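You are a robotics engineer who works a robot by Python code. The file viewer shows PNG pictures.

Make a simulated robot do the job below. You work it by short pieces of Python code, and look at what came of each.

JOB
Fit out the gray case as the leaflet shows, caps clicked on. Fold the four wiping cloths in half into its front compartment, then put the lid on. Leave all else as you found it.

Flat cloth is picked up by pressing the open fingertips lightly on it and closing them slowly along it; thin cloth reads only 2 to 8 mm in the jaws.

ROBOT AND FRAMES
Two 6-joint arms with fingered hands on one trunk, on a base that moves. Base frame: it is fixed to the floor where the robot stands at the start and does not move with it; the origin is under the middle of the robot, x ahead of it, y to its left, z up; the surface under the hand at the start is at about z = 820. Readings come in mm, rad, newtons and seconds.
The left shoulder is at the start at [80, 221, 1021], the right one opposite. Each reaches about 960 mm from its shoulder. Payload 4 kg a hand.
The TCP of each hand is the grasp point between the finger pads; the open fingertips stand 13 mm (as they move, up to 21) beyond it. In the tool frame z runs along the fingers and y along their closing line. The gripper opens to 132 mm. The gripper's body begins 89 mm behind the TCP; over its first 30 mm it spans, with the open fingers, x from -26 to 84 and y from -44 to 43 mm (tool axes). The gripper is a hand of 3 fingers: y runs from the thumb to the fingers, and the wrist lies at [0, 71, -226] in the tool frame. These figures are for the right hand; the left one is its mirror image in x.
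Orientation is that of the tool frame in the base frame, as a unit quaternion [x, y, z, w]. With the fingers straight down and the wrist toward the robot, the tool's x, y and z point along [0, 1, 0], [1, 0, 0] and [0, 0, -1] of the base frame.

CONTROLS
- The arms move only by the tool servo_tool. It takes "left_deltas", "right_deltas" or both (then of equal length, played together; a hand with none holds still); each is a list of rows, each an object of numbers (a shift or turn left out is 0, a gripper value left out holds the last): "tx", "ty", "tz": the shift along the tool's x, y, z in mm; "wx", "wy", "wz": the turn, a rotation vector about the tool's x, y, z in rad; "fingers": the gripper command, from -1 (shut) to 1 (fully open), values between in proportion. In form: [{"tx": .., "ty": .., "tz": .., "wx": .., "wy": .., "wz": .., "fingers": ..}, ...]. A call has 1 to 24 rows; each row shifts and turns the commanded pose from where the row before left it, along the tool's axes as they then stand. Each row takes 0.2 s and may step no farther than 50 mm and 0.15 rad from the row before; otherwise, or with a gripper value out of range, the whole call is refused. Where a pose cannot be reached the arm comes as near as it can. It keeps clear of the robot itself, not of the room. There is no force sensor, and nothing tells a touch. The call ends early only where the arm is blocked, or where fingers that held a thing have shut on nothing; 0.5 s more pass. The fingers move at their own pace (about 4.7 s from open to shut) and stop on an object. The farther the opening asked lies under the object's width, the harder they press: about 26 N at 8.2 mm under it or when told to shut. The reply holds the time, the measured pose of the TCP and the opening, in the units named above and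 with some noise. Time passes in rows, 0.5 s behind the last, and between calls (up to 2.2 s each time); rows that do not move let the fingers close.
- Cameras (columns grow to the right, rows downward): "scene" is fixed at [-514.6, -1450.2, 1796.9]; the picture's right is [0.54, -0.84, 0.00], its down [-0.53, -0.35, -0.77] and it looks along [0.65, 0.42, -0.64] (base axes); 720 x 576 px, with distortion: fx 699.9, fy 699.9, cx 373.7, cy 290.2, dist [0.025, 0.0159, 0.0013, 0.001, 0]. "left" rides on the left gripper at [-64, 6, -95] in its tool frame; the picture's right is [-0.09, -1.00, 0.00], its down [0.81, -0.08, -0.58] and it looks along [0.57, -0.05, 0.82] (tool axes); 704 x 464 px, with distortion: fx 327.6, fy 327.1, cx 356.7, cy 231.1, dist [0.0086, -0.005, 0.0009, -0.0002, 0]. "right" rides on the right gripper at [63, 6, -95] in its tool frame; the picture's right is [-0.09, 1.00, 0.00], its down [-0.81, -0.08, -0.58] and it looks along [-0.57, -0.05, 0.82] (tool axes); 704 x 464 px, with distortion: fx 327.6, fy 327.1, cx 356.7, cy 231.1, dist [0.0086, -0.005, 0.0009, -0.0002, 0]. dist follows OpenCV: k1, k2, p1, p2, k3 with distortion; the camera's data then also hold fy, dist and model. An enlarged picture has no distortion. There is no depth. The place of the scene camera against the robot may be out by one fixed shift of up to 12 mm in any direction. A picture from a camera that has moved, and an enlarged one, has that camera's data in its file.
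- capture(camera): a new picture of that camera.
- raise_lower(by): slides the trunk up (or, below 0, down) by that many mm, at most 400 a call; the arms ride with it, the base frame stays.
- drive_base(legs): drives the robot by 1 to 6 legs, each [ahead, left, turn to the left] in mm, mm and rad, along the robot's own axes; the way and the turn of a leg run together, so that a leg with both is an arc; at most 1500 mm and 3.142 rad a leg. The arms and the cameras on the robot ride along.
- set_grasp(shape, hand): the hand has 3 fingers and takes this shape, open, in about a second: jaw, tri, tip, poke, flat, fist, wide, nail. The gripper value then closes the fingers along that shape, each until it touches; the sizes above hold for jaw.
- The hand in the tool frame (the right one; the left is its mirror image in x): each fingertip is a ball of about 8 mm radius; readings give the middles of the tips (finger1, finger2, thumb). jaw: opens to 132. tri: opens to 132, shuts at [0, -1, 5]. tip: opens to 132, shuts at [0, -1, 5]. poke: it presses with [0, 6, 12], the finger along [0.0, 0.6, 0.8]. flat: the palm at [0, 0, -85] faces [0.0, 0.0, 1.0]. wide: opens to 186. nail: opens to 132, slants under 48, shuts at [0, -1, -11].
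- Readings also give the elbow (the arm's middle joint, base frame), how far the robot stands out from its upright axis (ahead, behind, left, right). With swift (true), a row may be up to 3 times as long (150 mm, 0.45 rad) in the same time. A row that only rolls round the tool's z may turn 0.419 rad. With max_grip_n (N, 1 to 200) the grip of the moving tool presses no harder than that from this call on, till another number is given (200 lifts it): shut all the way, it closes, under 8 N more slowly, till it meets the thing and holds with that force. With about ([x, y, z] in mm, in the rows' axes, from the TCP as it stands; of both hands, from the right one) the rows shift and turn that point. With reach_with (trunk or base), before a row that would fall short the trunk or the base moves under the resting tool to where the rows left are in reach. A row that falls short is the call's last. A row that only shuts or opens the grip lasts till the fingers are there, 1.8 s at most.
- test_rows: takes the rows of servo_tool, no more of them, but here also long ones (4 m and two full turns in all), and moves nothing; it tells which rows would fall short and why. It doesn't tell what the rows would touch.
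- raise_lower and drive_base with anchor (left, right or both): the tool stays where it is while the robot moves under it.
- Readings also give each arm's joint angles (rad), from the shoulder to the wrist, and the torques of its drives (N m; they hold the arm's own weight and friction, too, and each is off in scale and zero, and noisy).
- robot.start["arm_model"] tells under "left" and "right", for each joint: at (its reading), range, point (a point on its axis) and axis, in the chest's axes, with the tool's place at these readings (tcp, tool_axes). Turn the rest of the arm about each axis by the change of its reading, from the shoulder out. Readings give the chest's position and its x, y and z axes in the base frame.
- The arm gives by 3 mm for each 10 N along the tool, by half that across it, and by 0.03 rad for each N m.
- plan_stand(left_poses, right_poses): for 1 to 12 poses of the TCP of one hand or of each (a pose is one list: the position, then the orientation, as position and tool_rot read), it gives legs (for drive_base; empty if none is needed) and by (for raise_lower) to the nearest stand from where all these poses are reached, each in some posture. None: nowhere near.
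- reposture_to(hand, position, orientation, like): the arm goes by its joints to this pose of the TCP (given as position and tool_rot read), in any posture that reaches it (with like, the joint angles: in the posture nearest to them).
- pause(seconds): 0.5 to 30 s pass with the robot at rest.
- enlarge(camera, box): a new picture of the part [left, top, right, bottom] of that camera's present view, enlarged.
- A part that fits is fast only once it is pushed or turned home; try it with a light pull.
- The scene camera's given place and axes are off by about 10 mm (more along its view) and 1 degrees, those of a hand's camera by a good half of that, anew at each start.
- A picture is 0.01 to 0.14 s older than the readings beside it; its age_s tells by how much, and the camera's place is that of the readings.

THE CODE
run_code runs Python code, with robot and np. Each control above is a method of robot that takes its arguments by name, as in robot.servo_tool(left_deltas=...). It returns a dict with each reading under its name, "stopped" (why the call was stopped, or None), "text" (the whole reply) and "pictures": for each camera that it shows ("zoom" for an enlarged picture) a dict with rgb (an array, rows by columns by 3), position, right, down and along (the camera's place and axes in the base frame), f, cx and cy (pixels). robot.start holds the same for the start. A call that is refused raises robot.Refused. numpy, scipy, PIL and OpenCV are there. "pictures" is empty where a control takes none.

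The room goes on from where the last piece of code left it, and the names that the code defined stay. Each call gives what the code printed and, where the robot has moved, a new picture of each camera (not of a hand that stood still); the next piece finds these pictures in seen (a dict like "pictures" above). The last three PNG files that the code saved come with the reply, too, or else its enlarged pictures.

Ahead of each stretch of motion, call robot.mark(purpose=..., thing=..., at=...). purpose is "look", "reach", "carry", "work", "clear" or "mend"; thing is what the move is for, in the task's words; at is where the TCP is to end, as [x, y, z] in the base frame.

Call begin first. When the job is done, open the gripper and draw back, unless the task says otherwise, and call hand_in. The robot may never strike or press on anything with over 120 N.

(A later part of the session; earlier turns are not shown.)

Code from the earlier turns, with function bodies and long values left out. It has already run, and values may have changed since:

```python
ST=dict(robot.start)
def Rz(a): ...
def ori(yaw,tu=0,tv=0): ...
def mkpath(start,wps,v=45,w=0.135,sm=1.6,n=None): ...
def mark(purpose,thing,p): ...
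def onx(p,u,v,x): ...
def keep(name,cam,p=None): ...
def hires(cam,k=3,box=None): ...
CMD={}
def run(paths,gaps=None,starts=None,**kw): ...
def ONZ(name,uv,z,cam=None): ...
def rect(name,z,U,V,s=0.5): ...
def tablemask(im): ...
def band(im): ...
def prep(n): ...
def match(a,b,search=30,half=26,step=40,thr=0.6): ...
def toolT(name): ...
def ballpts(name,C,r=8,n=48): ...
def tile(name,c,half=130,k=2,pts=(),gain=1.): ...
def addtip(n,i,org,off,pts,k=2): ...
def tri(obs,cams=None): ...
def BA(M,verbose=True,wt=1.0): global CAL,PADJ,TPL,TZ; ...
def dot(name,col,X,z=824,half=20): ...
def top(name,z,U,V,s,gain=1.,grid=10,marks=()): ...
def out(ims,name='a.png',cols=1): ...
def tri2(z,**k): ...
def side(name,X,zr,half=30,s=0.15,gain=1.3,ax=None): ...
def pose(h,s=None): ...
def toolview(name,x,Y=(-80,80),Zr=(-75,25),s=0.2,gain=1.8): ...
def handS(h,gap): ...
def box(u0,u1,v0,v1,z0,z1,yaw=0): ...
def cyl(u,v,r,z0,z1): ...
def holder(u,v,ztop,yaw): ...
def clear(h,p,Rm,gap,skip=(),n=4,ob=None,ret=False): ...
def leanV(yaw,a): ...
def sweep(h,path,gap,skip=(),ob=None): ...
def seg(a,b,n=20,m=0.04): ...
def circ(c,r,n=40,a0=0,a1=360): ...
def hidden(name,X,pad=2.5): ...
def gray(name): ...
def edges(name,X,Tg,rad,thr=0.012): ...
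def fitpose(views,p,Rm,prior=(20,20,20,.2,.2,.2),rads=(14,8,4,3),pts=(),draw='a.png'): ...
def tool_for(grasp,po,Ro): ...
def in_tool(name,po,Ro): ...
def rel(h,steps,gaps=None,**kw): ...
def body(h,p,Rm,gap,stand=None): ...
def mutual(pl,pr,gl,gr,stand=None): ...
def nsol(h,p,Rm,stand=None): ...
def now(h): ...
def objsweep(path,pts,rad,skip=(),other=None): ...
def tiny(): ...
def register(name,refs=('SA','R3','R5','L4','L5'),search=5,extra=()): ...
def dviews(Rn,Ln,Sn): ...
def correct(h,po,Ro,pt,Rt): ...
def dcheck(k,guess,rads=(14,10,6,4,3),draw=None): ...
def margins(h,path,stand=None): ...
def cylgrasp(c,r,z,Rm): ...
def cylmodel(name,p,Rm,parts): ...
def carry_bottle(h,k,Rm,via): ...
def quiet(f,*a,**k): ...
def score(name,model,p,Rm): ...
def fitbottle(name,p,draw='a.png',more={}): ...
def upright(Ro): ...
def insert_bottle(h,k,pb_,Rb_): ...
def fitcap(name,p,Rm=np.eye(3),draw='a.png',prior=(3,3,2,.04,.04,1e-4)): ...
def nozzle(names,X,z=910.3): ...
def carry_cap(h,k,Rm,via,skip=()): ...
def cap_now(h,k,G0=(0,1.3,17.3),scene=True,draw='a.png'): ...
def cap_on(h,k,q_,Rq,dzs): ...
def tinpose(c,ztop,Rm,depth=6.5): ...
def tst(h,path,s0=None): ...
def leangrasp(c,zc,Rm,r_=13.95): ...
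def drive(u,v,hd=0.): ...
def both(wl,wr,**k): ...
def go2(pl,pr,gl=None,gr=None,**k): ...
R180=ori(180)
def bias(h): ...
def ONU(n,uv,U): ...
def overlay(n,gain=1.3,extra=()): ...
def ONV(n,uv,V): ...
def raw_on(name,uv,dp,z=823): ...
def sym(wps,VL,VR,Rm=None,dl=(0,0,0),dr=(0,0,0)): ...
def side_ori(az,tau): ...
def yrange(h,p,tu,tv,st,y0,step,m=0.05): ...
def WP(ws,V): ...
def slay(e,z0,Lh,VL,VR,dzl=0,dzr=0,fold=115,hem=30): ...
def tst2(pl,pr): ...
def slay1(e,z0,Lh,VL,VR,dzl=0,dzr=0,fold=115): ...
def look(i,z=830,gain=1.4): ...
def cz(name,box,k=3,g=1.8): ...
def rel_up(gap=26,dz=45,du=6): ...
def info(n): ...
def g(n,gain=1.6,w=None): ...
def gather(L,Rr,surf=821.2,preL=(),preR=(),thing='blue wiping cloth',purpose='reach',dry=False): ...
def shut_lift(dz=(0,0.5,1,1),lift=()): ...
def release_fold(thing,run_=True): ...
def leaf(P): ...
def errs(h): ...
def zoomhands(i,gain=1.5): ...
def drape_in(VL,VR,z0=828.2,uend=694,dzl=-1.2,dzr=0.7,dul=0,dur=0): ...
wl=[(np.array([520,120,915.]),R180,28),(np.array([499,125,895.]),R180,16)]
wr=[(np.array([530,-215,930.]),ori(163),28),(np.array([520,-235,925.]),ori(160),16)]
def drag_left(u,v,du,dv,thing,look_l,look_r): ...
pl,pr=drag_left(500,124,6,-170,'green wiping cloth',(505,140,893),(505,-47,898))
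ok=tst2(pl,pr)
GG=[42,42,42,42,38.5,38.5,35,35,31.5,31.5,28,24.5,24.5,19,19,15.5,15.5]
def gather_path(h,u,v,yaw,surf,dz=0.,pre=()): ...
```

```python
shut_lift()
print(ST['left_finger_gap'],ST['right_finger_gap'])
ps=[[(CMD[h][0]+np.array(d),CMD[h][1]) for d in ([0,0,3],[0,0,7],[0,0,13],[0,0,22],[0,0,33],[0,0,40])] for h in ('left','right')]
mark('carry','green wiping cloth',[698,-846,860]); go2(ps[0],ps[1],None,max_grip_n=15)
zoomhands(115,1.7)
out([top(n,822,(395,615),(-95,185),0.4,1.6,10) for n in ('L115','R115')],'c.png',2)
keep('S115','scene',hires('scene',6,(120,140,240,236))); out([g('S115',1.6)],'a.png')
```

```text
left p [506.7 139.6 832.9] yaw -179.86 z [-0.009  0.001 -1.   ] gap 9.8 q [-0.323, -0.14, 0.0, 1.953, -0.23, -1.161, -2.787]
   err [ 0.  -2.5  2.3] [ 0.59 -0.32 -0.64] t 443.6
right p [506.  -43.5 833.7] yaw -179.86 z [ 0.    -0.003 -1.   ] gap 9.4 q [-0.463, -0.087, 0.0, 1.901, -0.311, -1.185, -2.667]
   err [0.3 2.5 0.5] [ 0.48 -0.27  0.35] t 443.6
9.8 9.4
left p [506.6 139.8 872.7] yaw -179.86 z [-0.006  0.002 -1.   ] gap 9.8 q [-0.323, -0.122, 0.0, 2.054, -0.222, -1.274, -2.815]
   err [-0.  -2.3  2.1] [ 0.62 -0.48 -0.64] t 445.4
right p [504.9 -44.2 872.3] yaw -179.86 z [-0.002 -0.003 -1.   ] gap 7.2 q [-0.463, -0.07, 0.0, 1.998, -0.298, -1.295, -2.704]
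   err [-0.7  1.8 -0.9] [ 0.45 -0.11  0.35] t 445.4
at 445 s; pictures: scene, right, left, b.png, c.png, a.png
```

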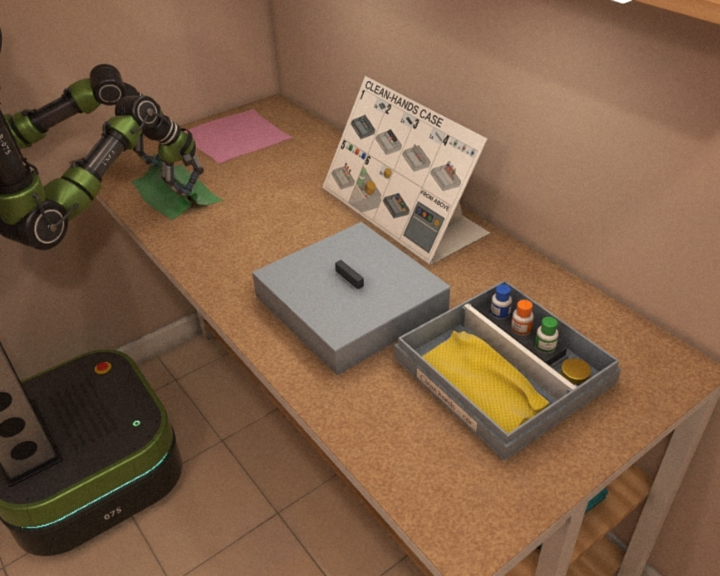

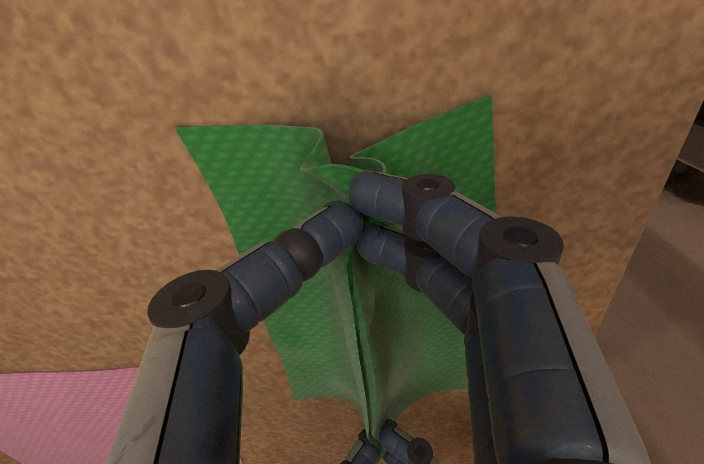

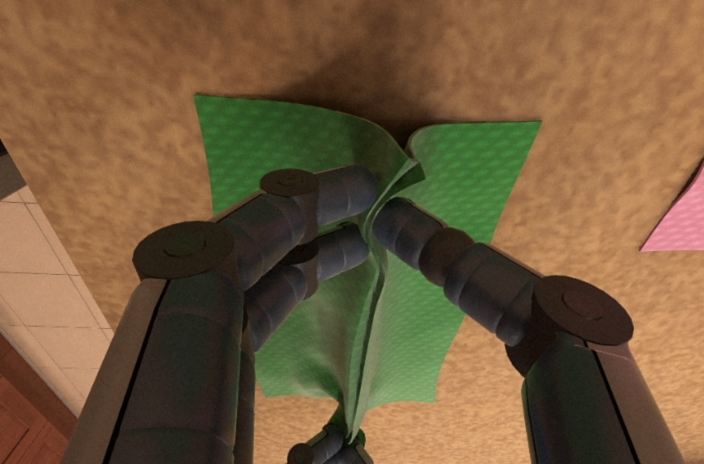

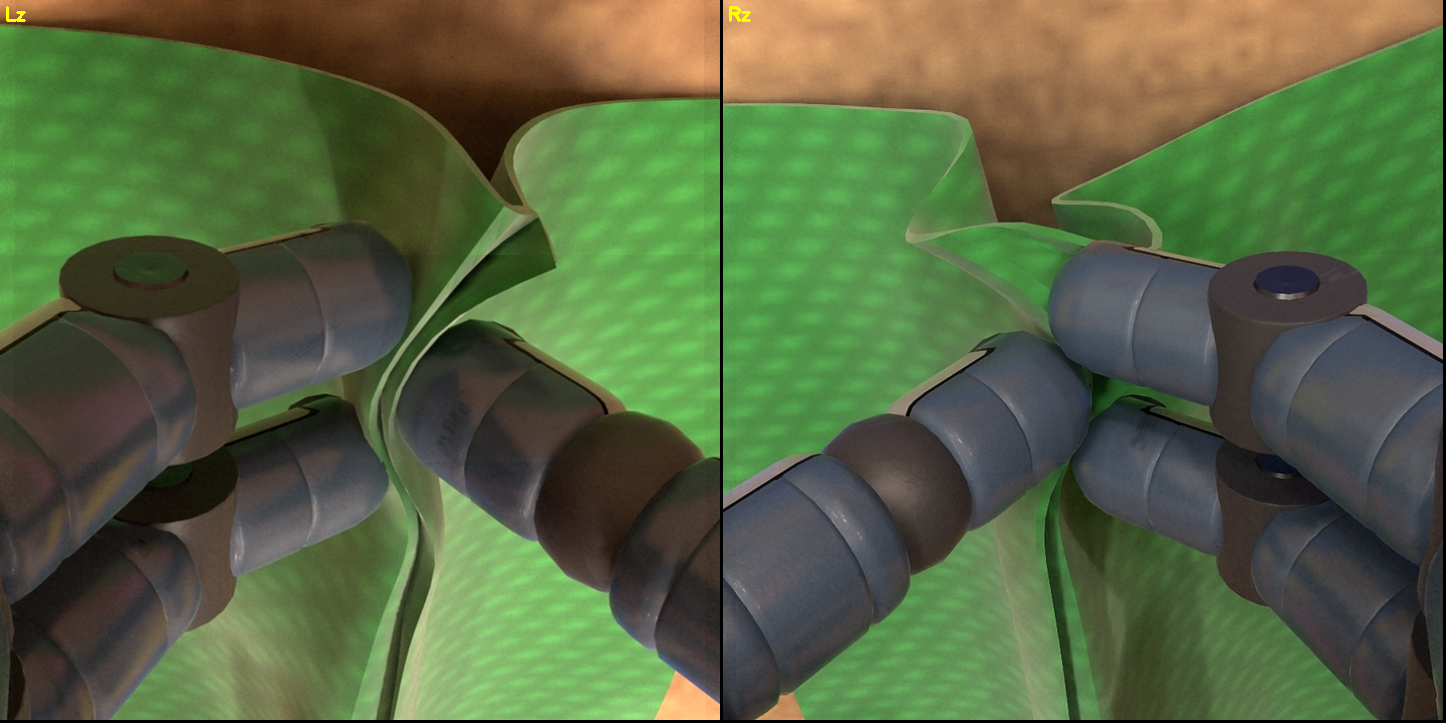

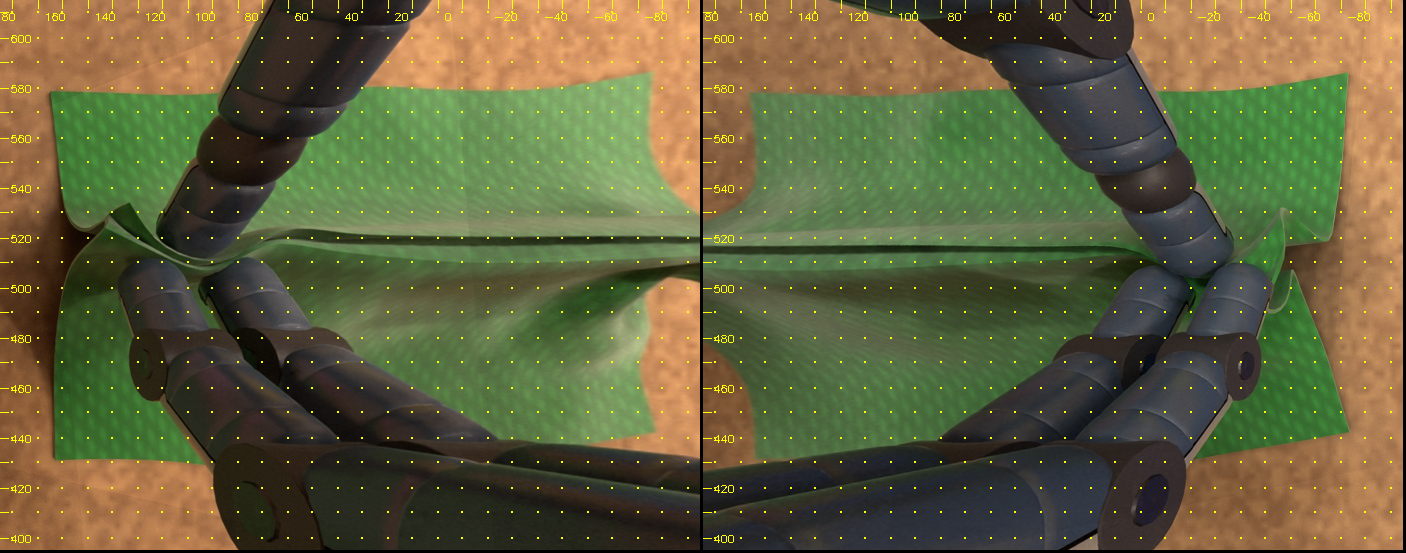

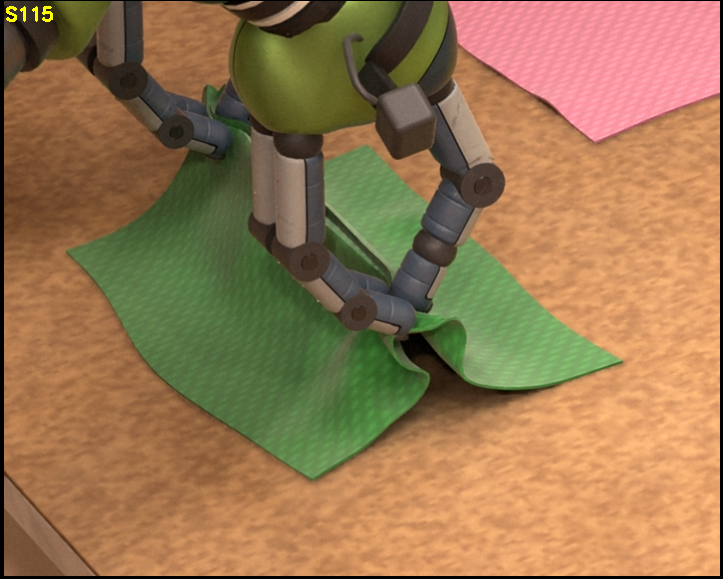

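```python
VL,VR=CMD['left'][0][1],CMD['right'][0][1]
wl=WP([(510,930,18,0,-3),(535,990,22,0,-14),(552,1014,16,0,-22)],VL)
wr=WP([(510,933,18,0,-3),(535,993,22,0,-14),(552,1017,16,0,-22)],VR)
pl,pr=both(wl,wr,sm=2.4); ok=tst2(pl,pr)
if ok:
    go2(pl,pr,None,max_grip_n=15)
    keep('S116','scene',hires('scene',6,(130,100,250,196))); keep('R116','right',hires('right',4,(260,60,436,176))); keep('L116','left',hires('left',4,(290,60,466,176)))
    out([g('S116',1.7),g('R116',1.7),g('L116',1.7)],'a.png',2)
```

```text
reach ok 0.11 0.1 11
left p [ 551.2  115.4 1015.7] yaw 179.63 z [ 0.003  0.015 -1.   ] gap 9.8 q [-0.356, 0.175, 0.0, 2.175, -0.241, -1.677, -2.899]
   err [-0.8 -4.7  1.7] [ 0.85 -0.18 -0.37] t 447.9
right p [ 551.9  -67.3 1015.9] yaw -179.79 z [ 0.002  0.003 -1.   ] gap 7.2 q [-0.353, 0.185, 0.0, 2.162, -0.216, -1.672, -2.897]
   err [-0.1  0.6 -1.1] [ 0.19 -0.13  0.21] t 447.9
at 448 s; pictures: scene, right, left, a.png
```

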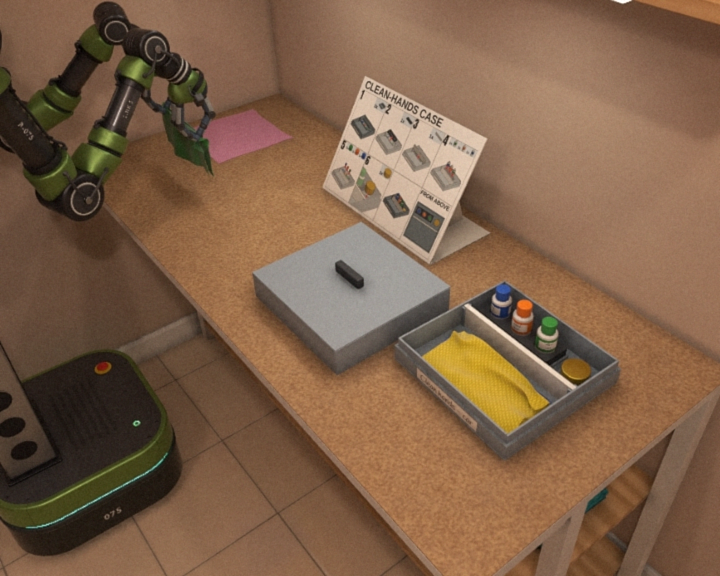

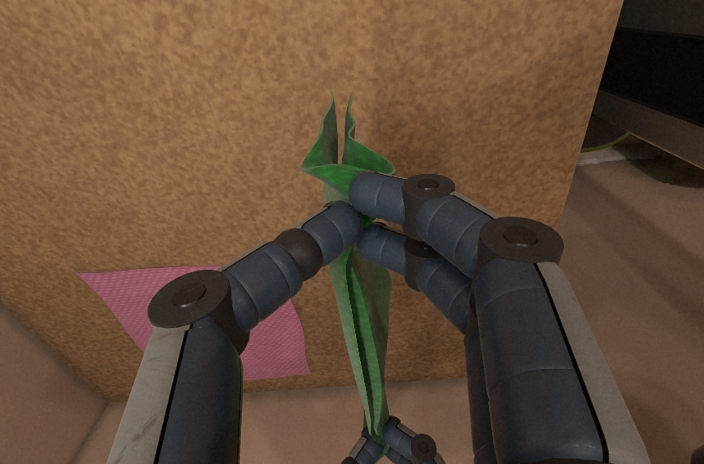

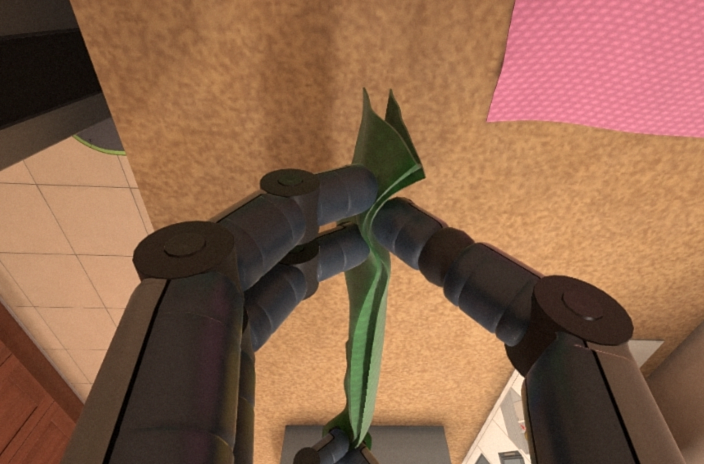

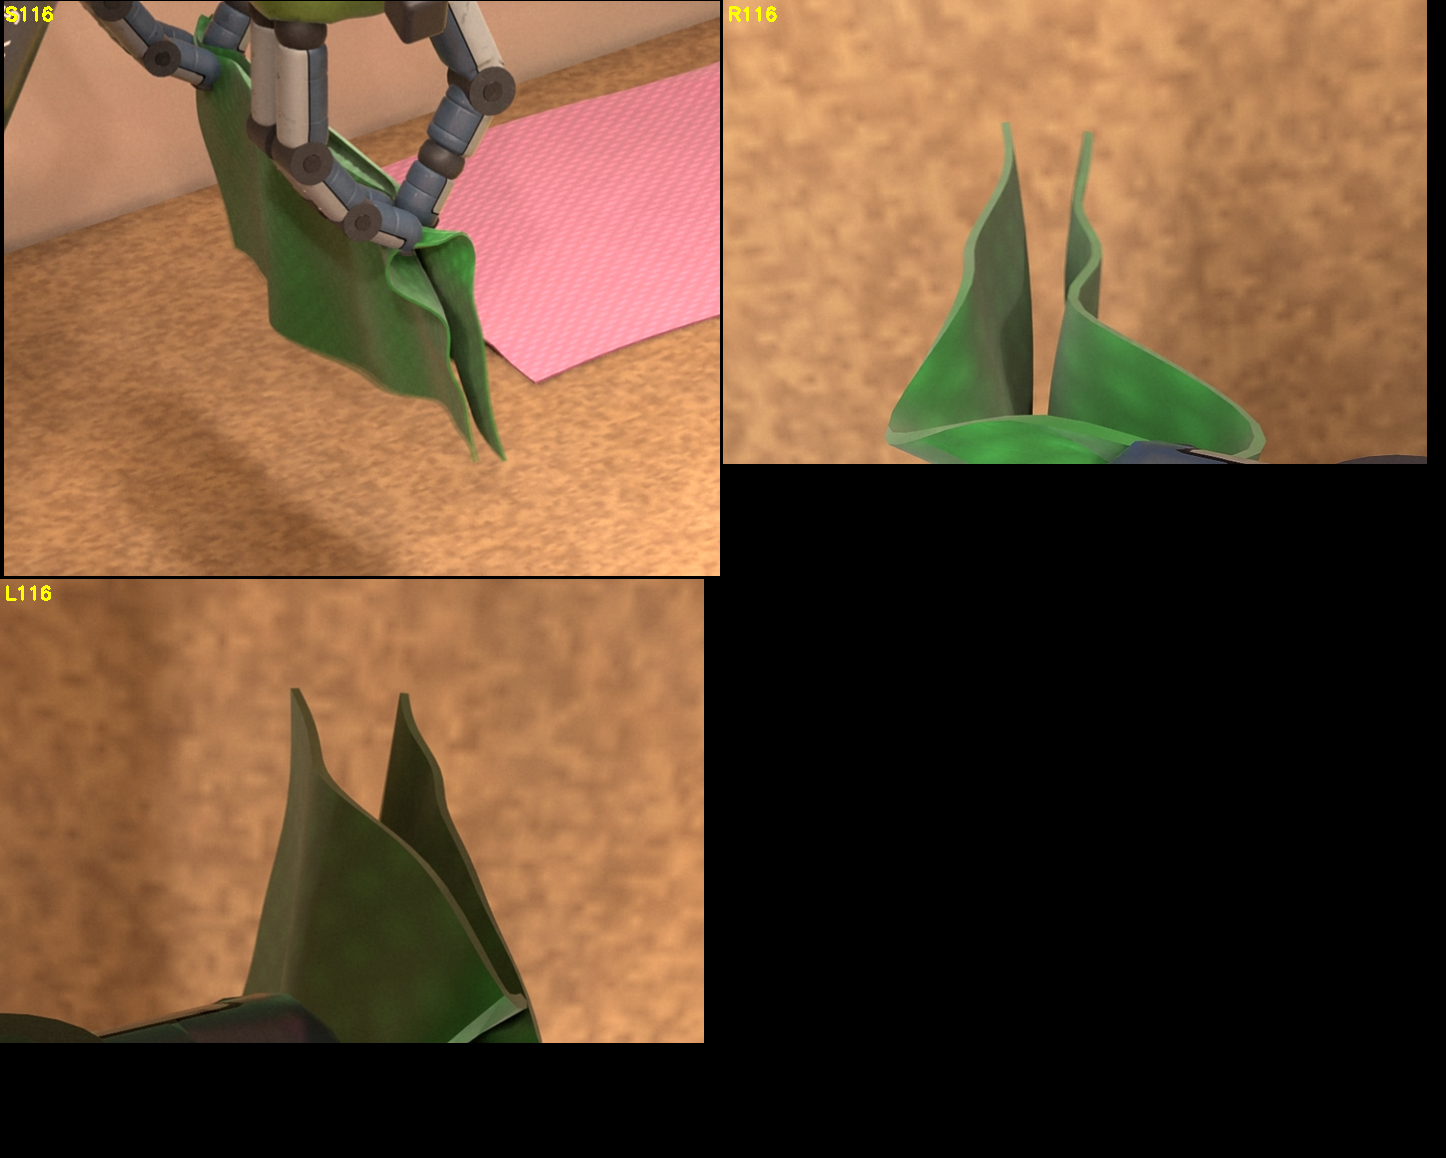

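```python
mark('carry','green wiping cloth',[698,-846,860])
drive(40,-942,0.0)
print(CMD['left'][0],CMD['right'][0],pose('left')[0],pose('right')[0])
eL=errs('left')[0]; eR_=errs('right')[0]
pl,pr=drape_in(-846-eL[1],-1028.7-eR_[1]-1.2,z0=839,uend=697)
ok=tst2(pl,pr); sweep('left',pl,10); sweep('right',pr,10)
if ok:
    go2(pl,pr,None,max_grip_n=15)
    look(117,838,1.7); out([g('L117',1.6),g('R117',1.6)],'b.png',1)
```

```text
stand [  40.69  -939.646 1391.3     -0.005]
[ 543.782 -843.233 1014.317] [  544.329 -1031.057  1016.897] [ 542.965 -847.946 1015.971] [  544.234 -1030.408  1015.804]
reach ok 0.11 0.11 21
left clearance [(14.4, 'floor', 'f10.0', 20), (20.7, 'table', 'f10.0', 20), (21.3, 'div', 'th1.0', 20), (21.6, 'wL', 'f21.8', 20), (24.4, 'wF', 'f10.0', 10), (26.9, 'sL', 'f20.8', 20)]
right clearance [(16.3, 'floor', 'f10.0', 20), (21.7, 'div', 'th1.0', 20), (22.6, 'table', 'f10.0', 20), (24.8, 'wR', 'f11.8', 20), (25.9, 'wF', 'f10.0', 10), (30.1, 'sR', 'f10.7', 20)]
left p [ 695.9 -843.   860.5] yaw 179.44 z [ 0.341  0.011 -0.94 ] gap 9.6 q [-0.283, 0.182, 0.0, 1.559, -0.374, -0.745, -2.728]
   err [-1.1 -1.7  1.7] [ 0.75  0.04 -0.29] t 457.9
right p [  697.  -1026.4   860.6] yaw -179.68 z [ 0.346  0.002 -0.938] gap 7.1 q [-0.297, 0.194, 0.0, 1.541, -0.374, -0.735, -2.714]
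   err [-0.   4.2 -0.1] [ 0.02 -0.23  0.33] t 457.9
at 458 s; pictures: scene, right, left, a.png, c.png, b.png
```

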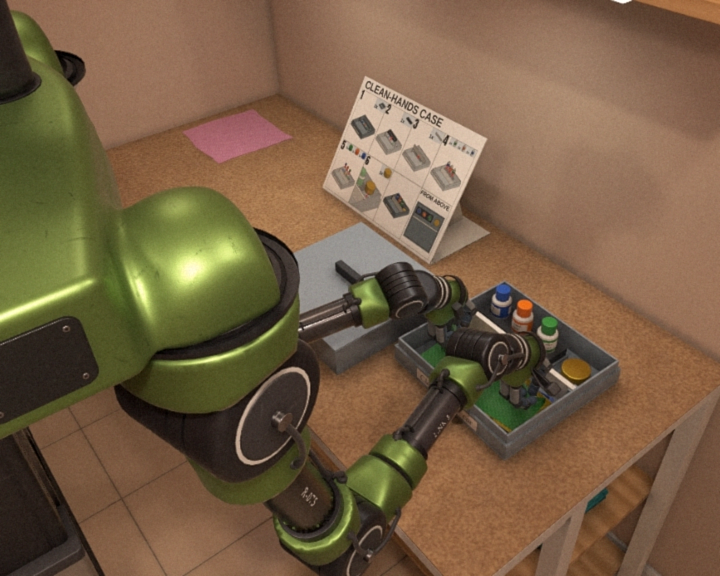

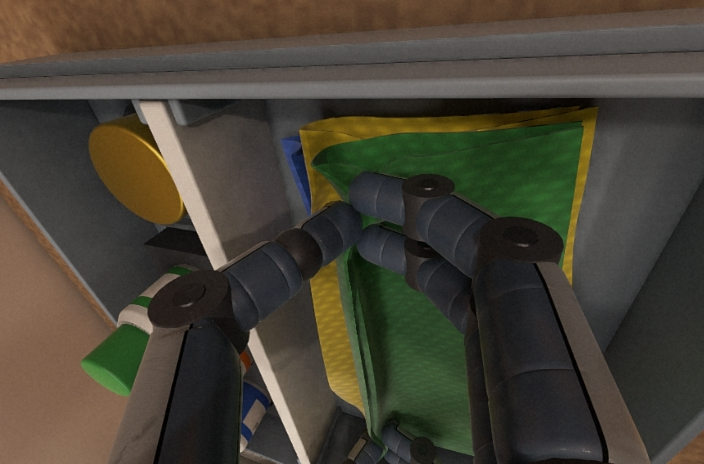

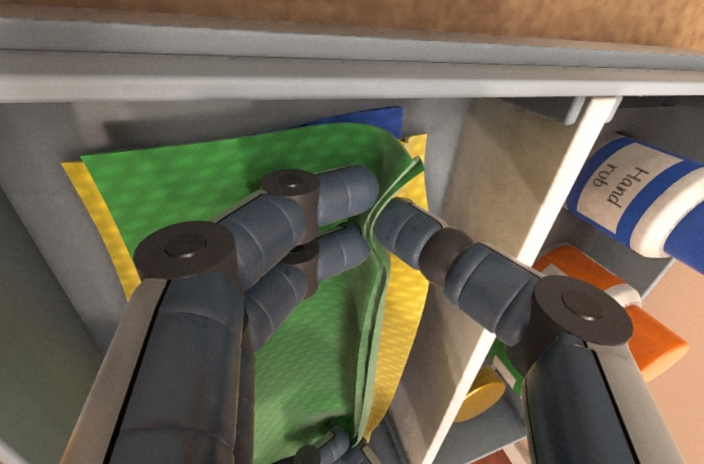

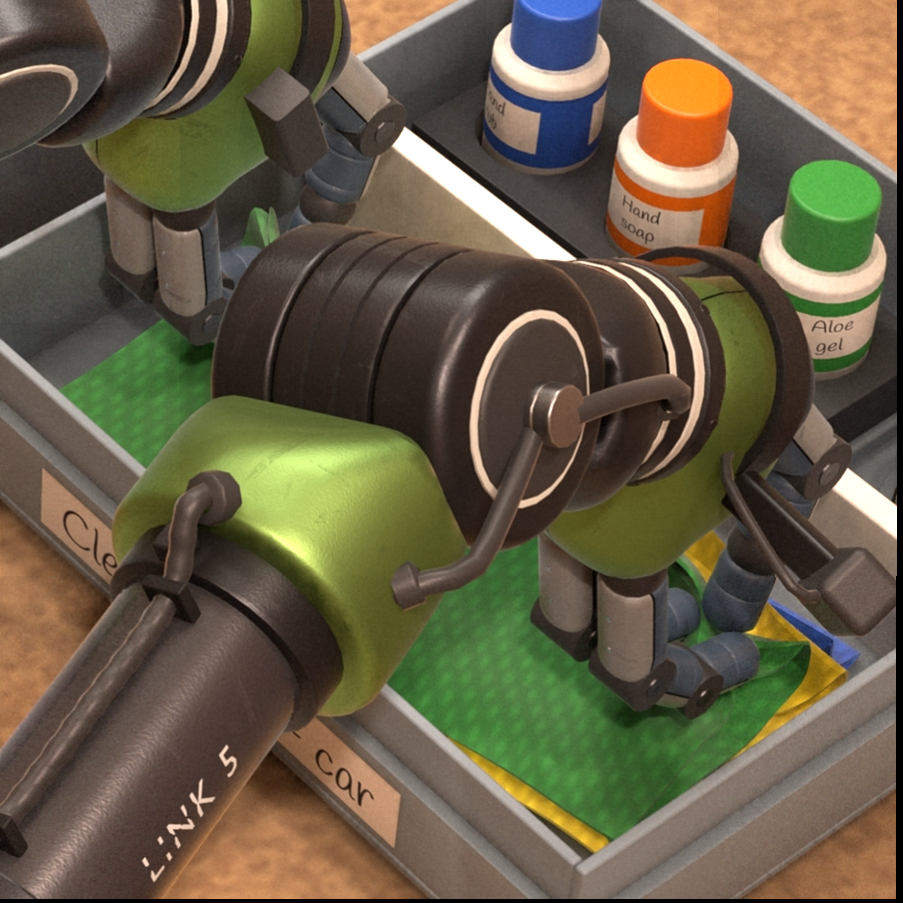

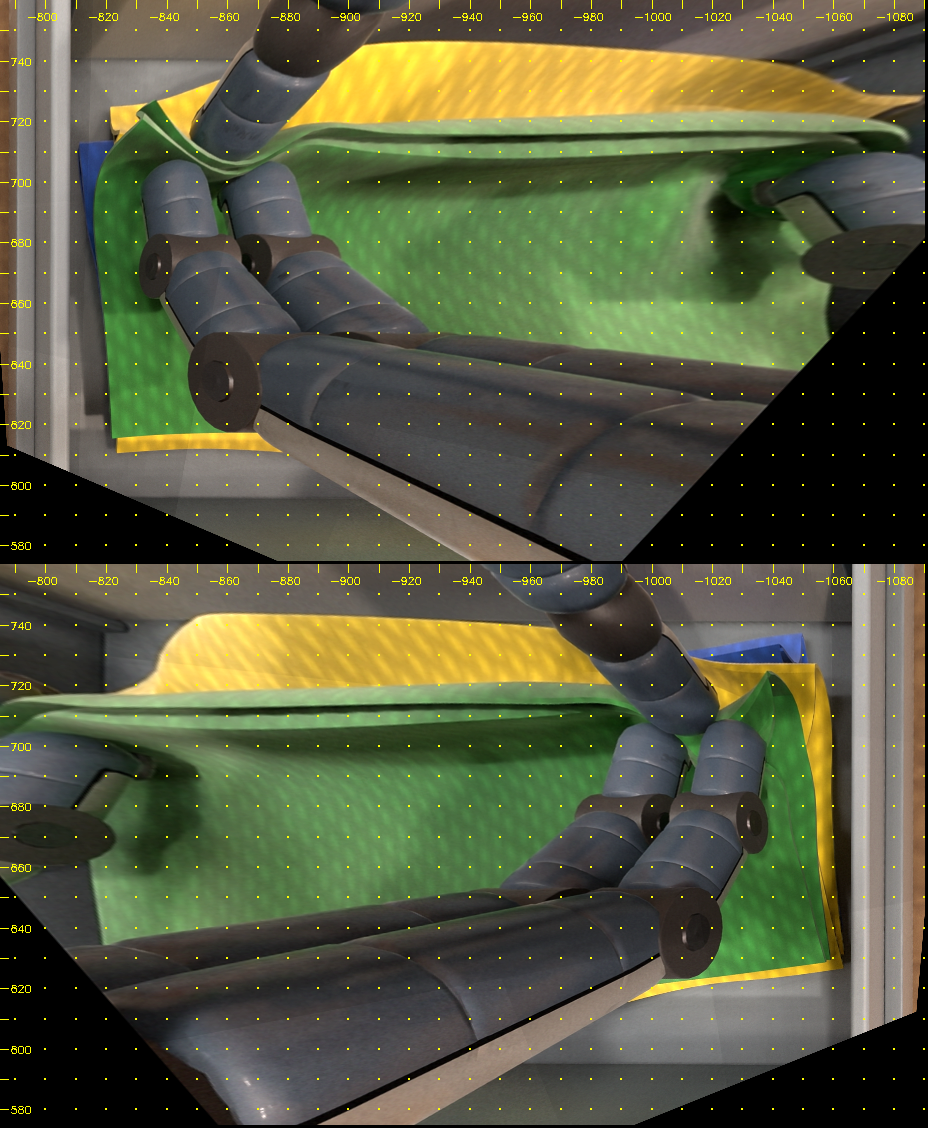

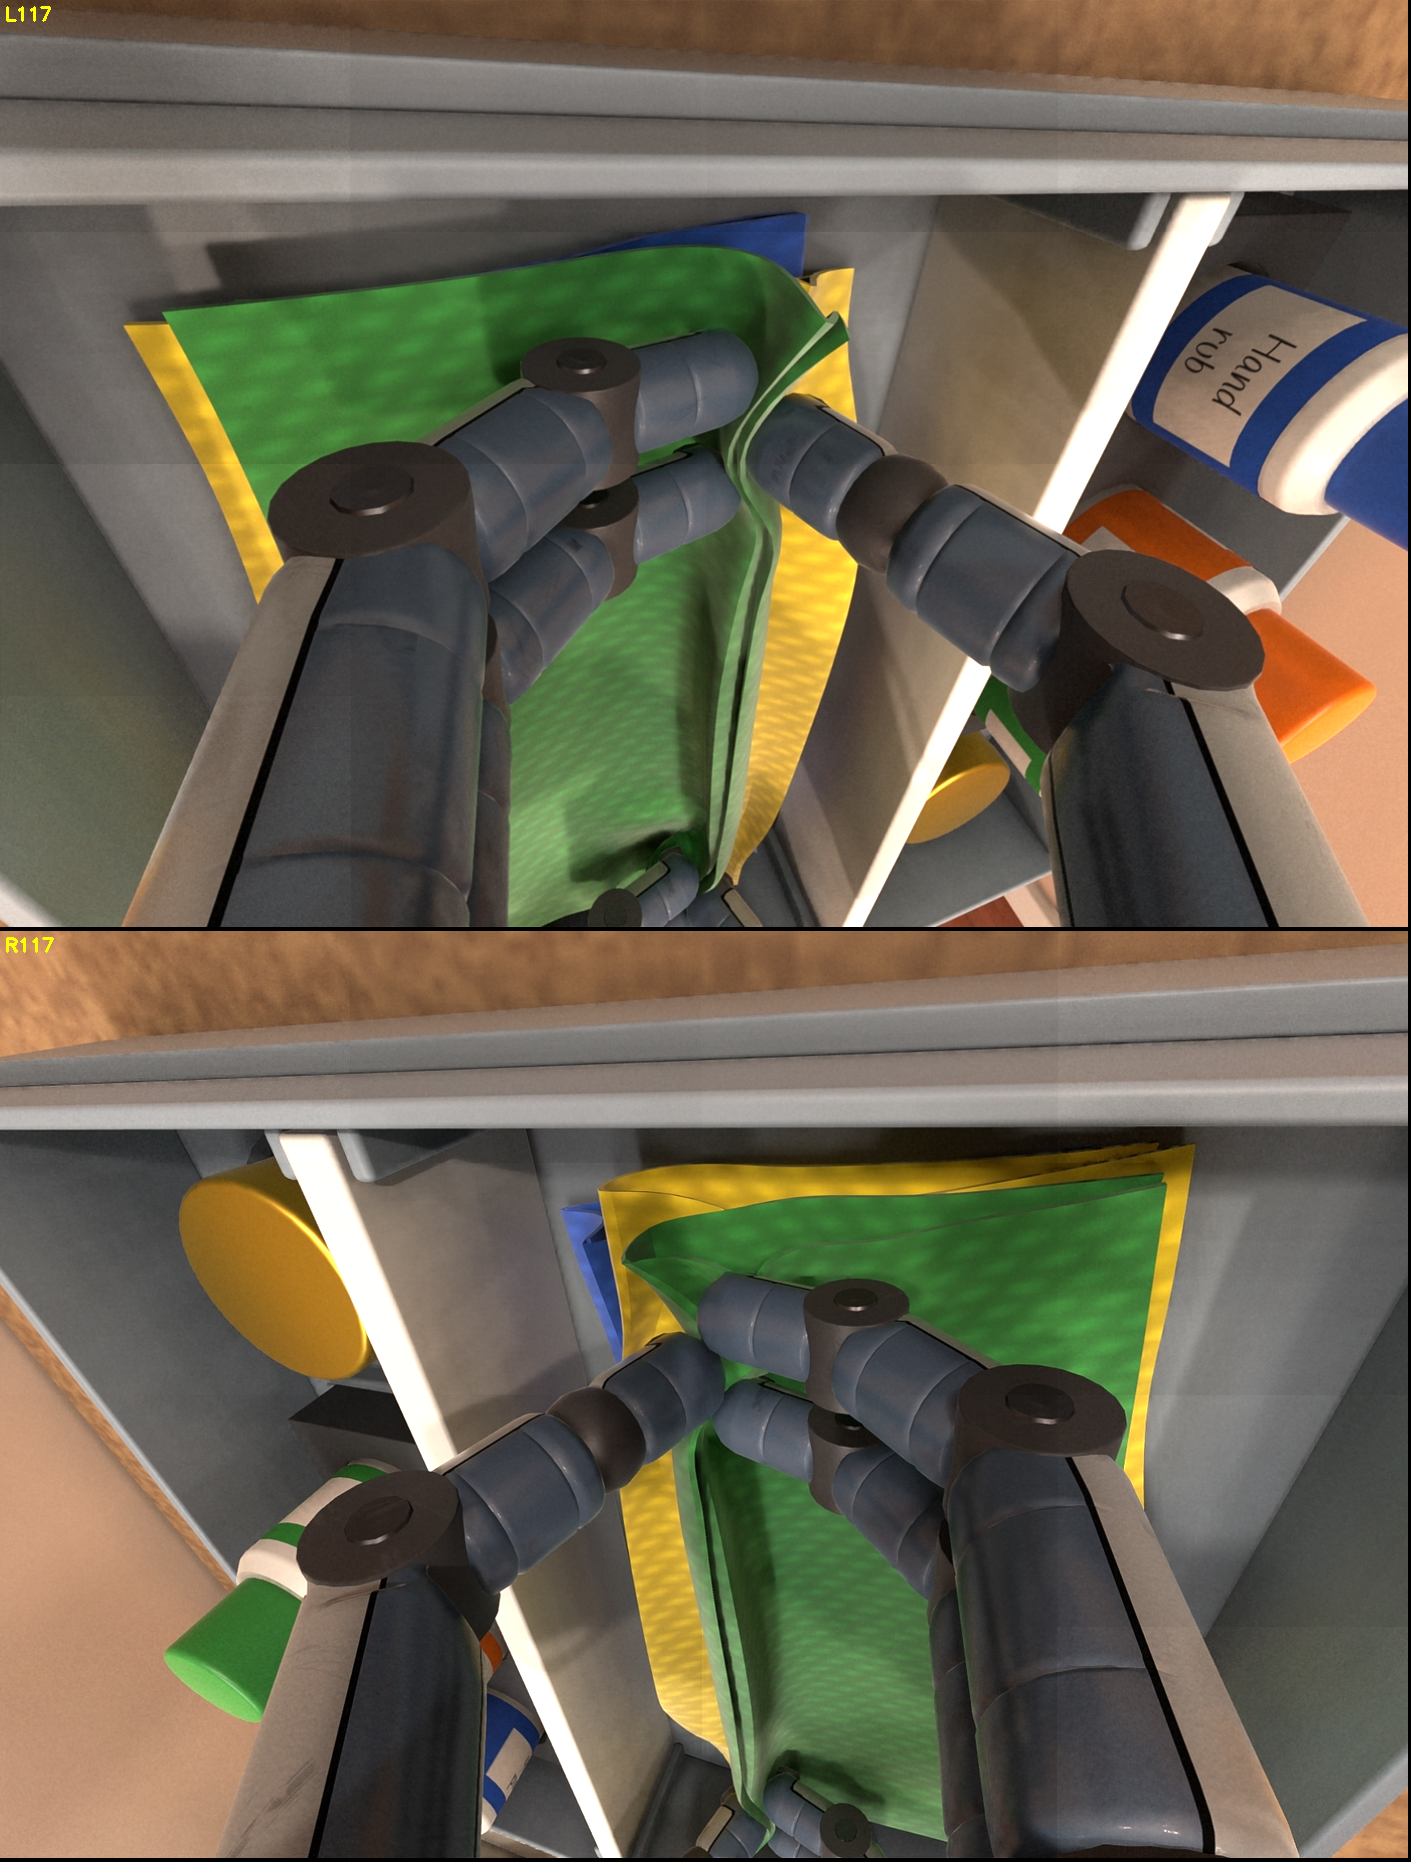

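```python
if release_fold('green wiping cloth'):
    look(118,838,1.6); out([g('L118',1.5),g('R118',1.5)],'b.png',1)
```

```text
reach ok 0.1 0.1 10
left clearance [(10.9, 'div', 'th0.7', 3), (11.0, 'floor', 'f10.0', 1), (17.3, 'table', 'f10.0', 1), (21.5, 'wL', 'f21.8', 0), (26.8, 'sL', 'f21.0', 0), (41.4, 'wF', 'f12.0', 1)]
right clearance [(11.2, 'div', 'th0.7', 3), (12.9, 'floor', 'f10.0', 1), (19.2, 'table', 'f10.0', 1), (24.7, 'wR', 'f11.8', 1), (30.0, 'sR', 'f10.8', 1), (41.6, 'wF', 'f12.0', 1)]
left p [ 671.4 -843.7  956.1] yaw 179.52 z [ 0.042  0.014 -0.999] gap 41.2 q [-0.264, 0.354, 0.0, 1.705, -0.19, -1.34, -2.913]
   err [-0.6 -2.4  2.3] [ 0.83 -0.41 -0.45] t 460.5
right p [  671.9 -1027.3   955.4] yaw -179.80 z [ 0.039  0.004 -0.999] gap 41.4 q [-0.272, 0.365, 0.0, 1.688, -0.178, -1.332, -2.901]
   err [-0.1  3.3 -0.3] [ 0.22 -0.26  0.21] t 460.5
at 460 s; pictures: scene, right, left, a.png, c.png, b.png
```

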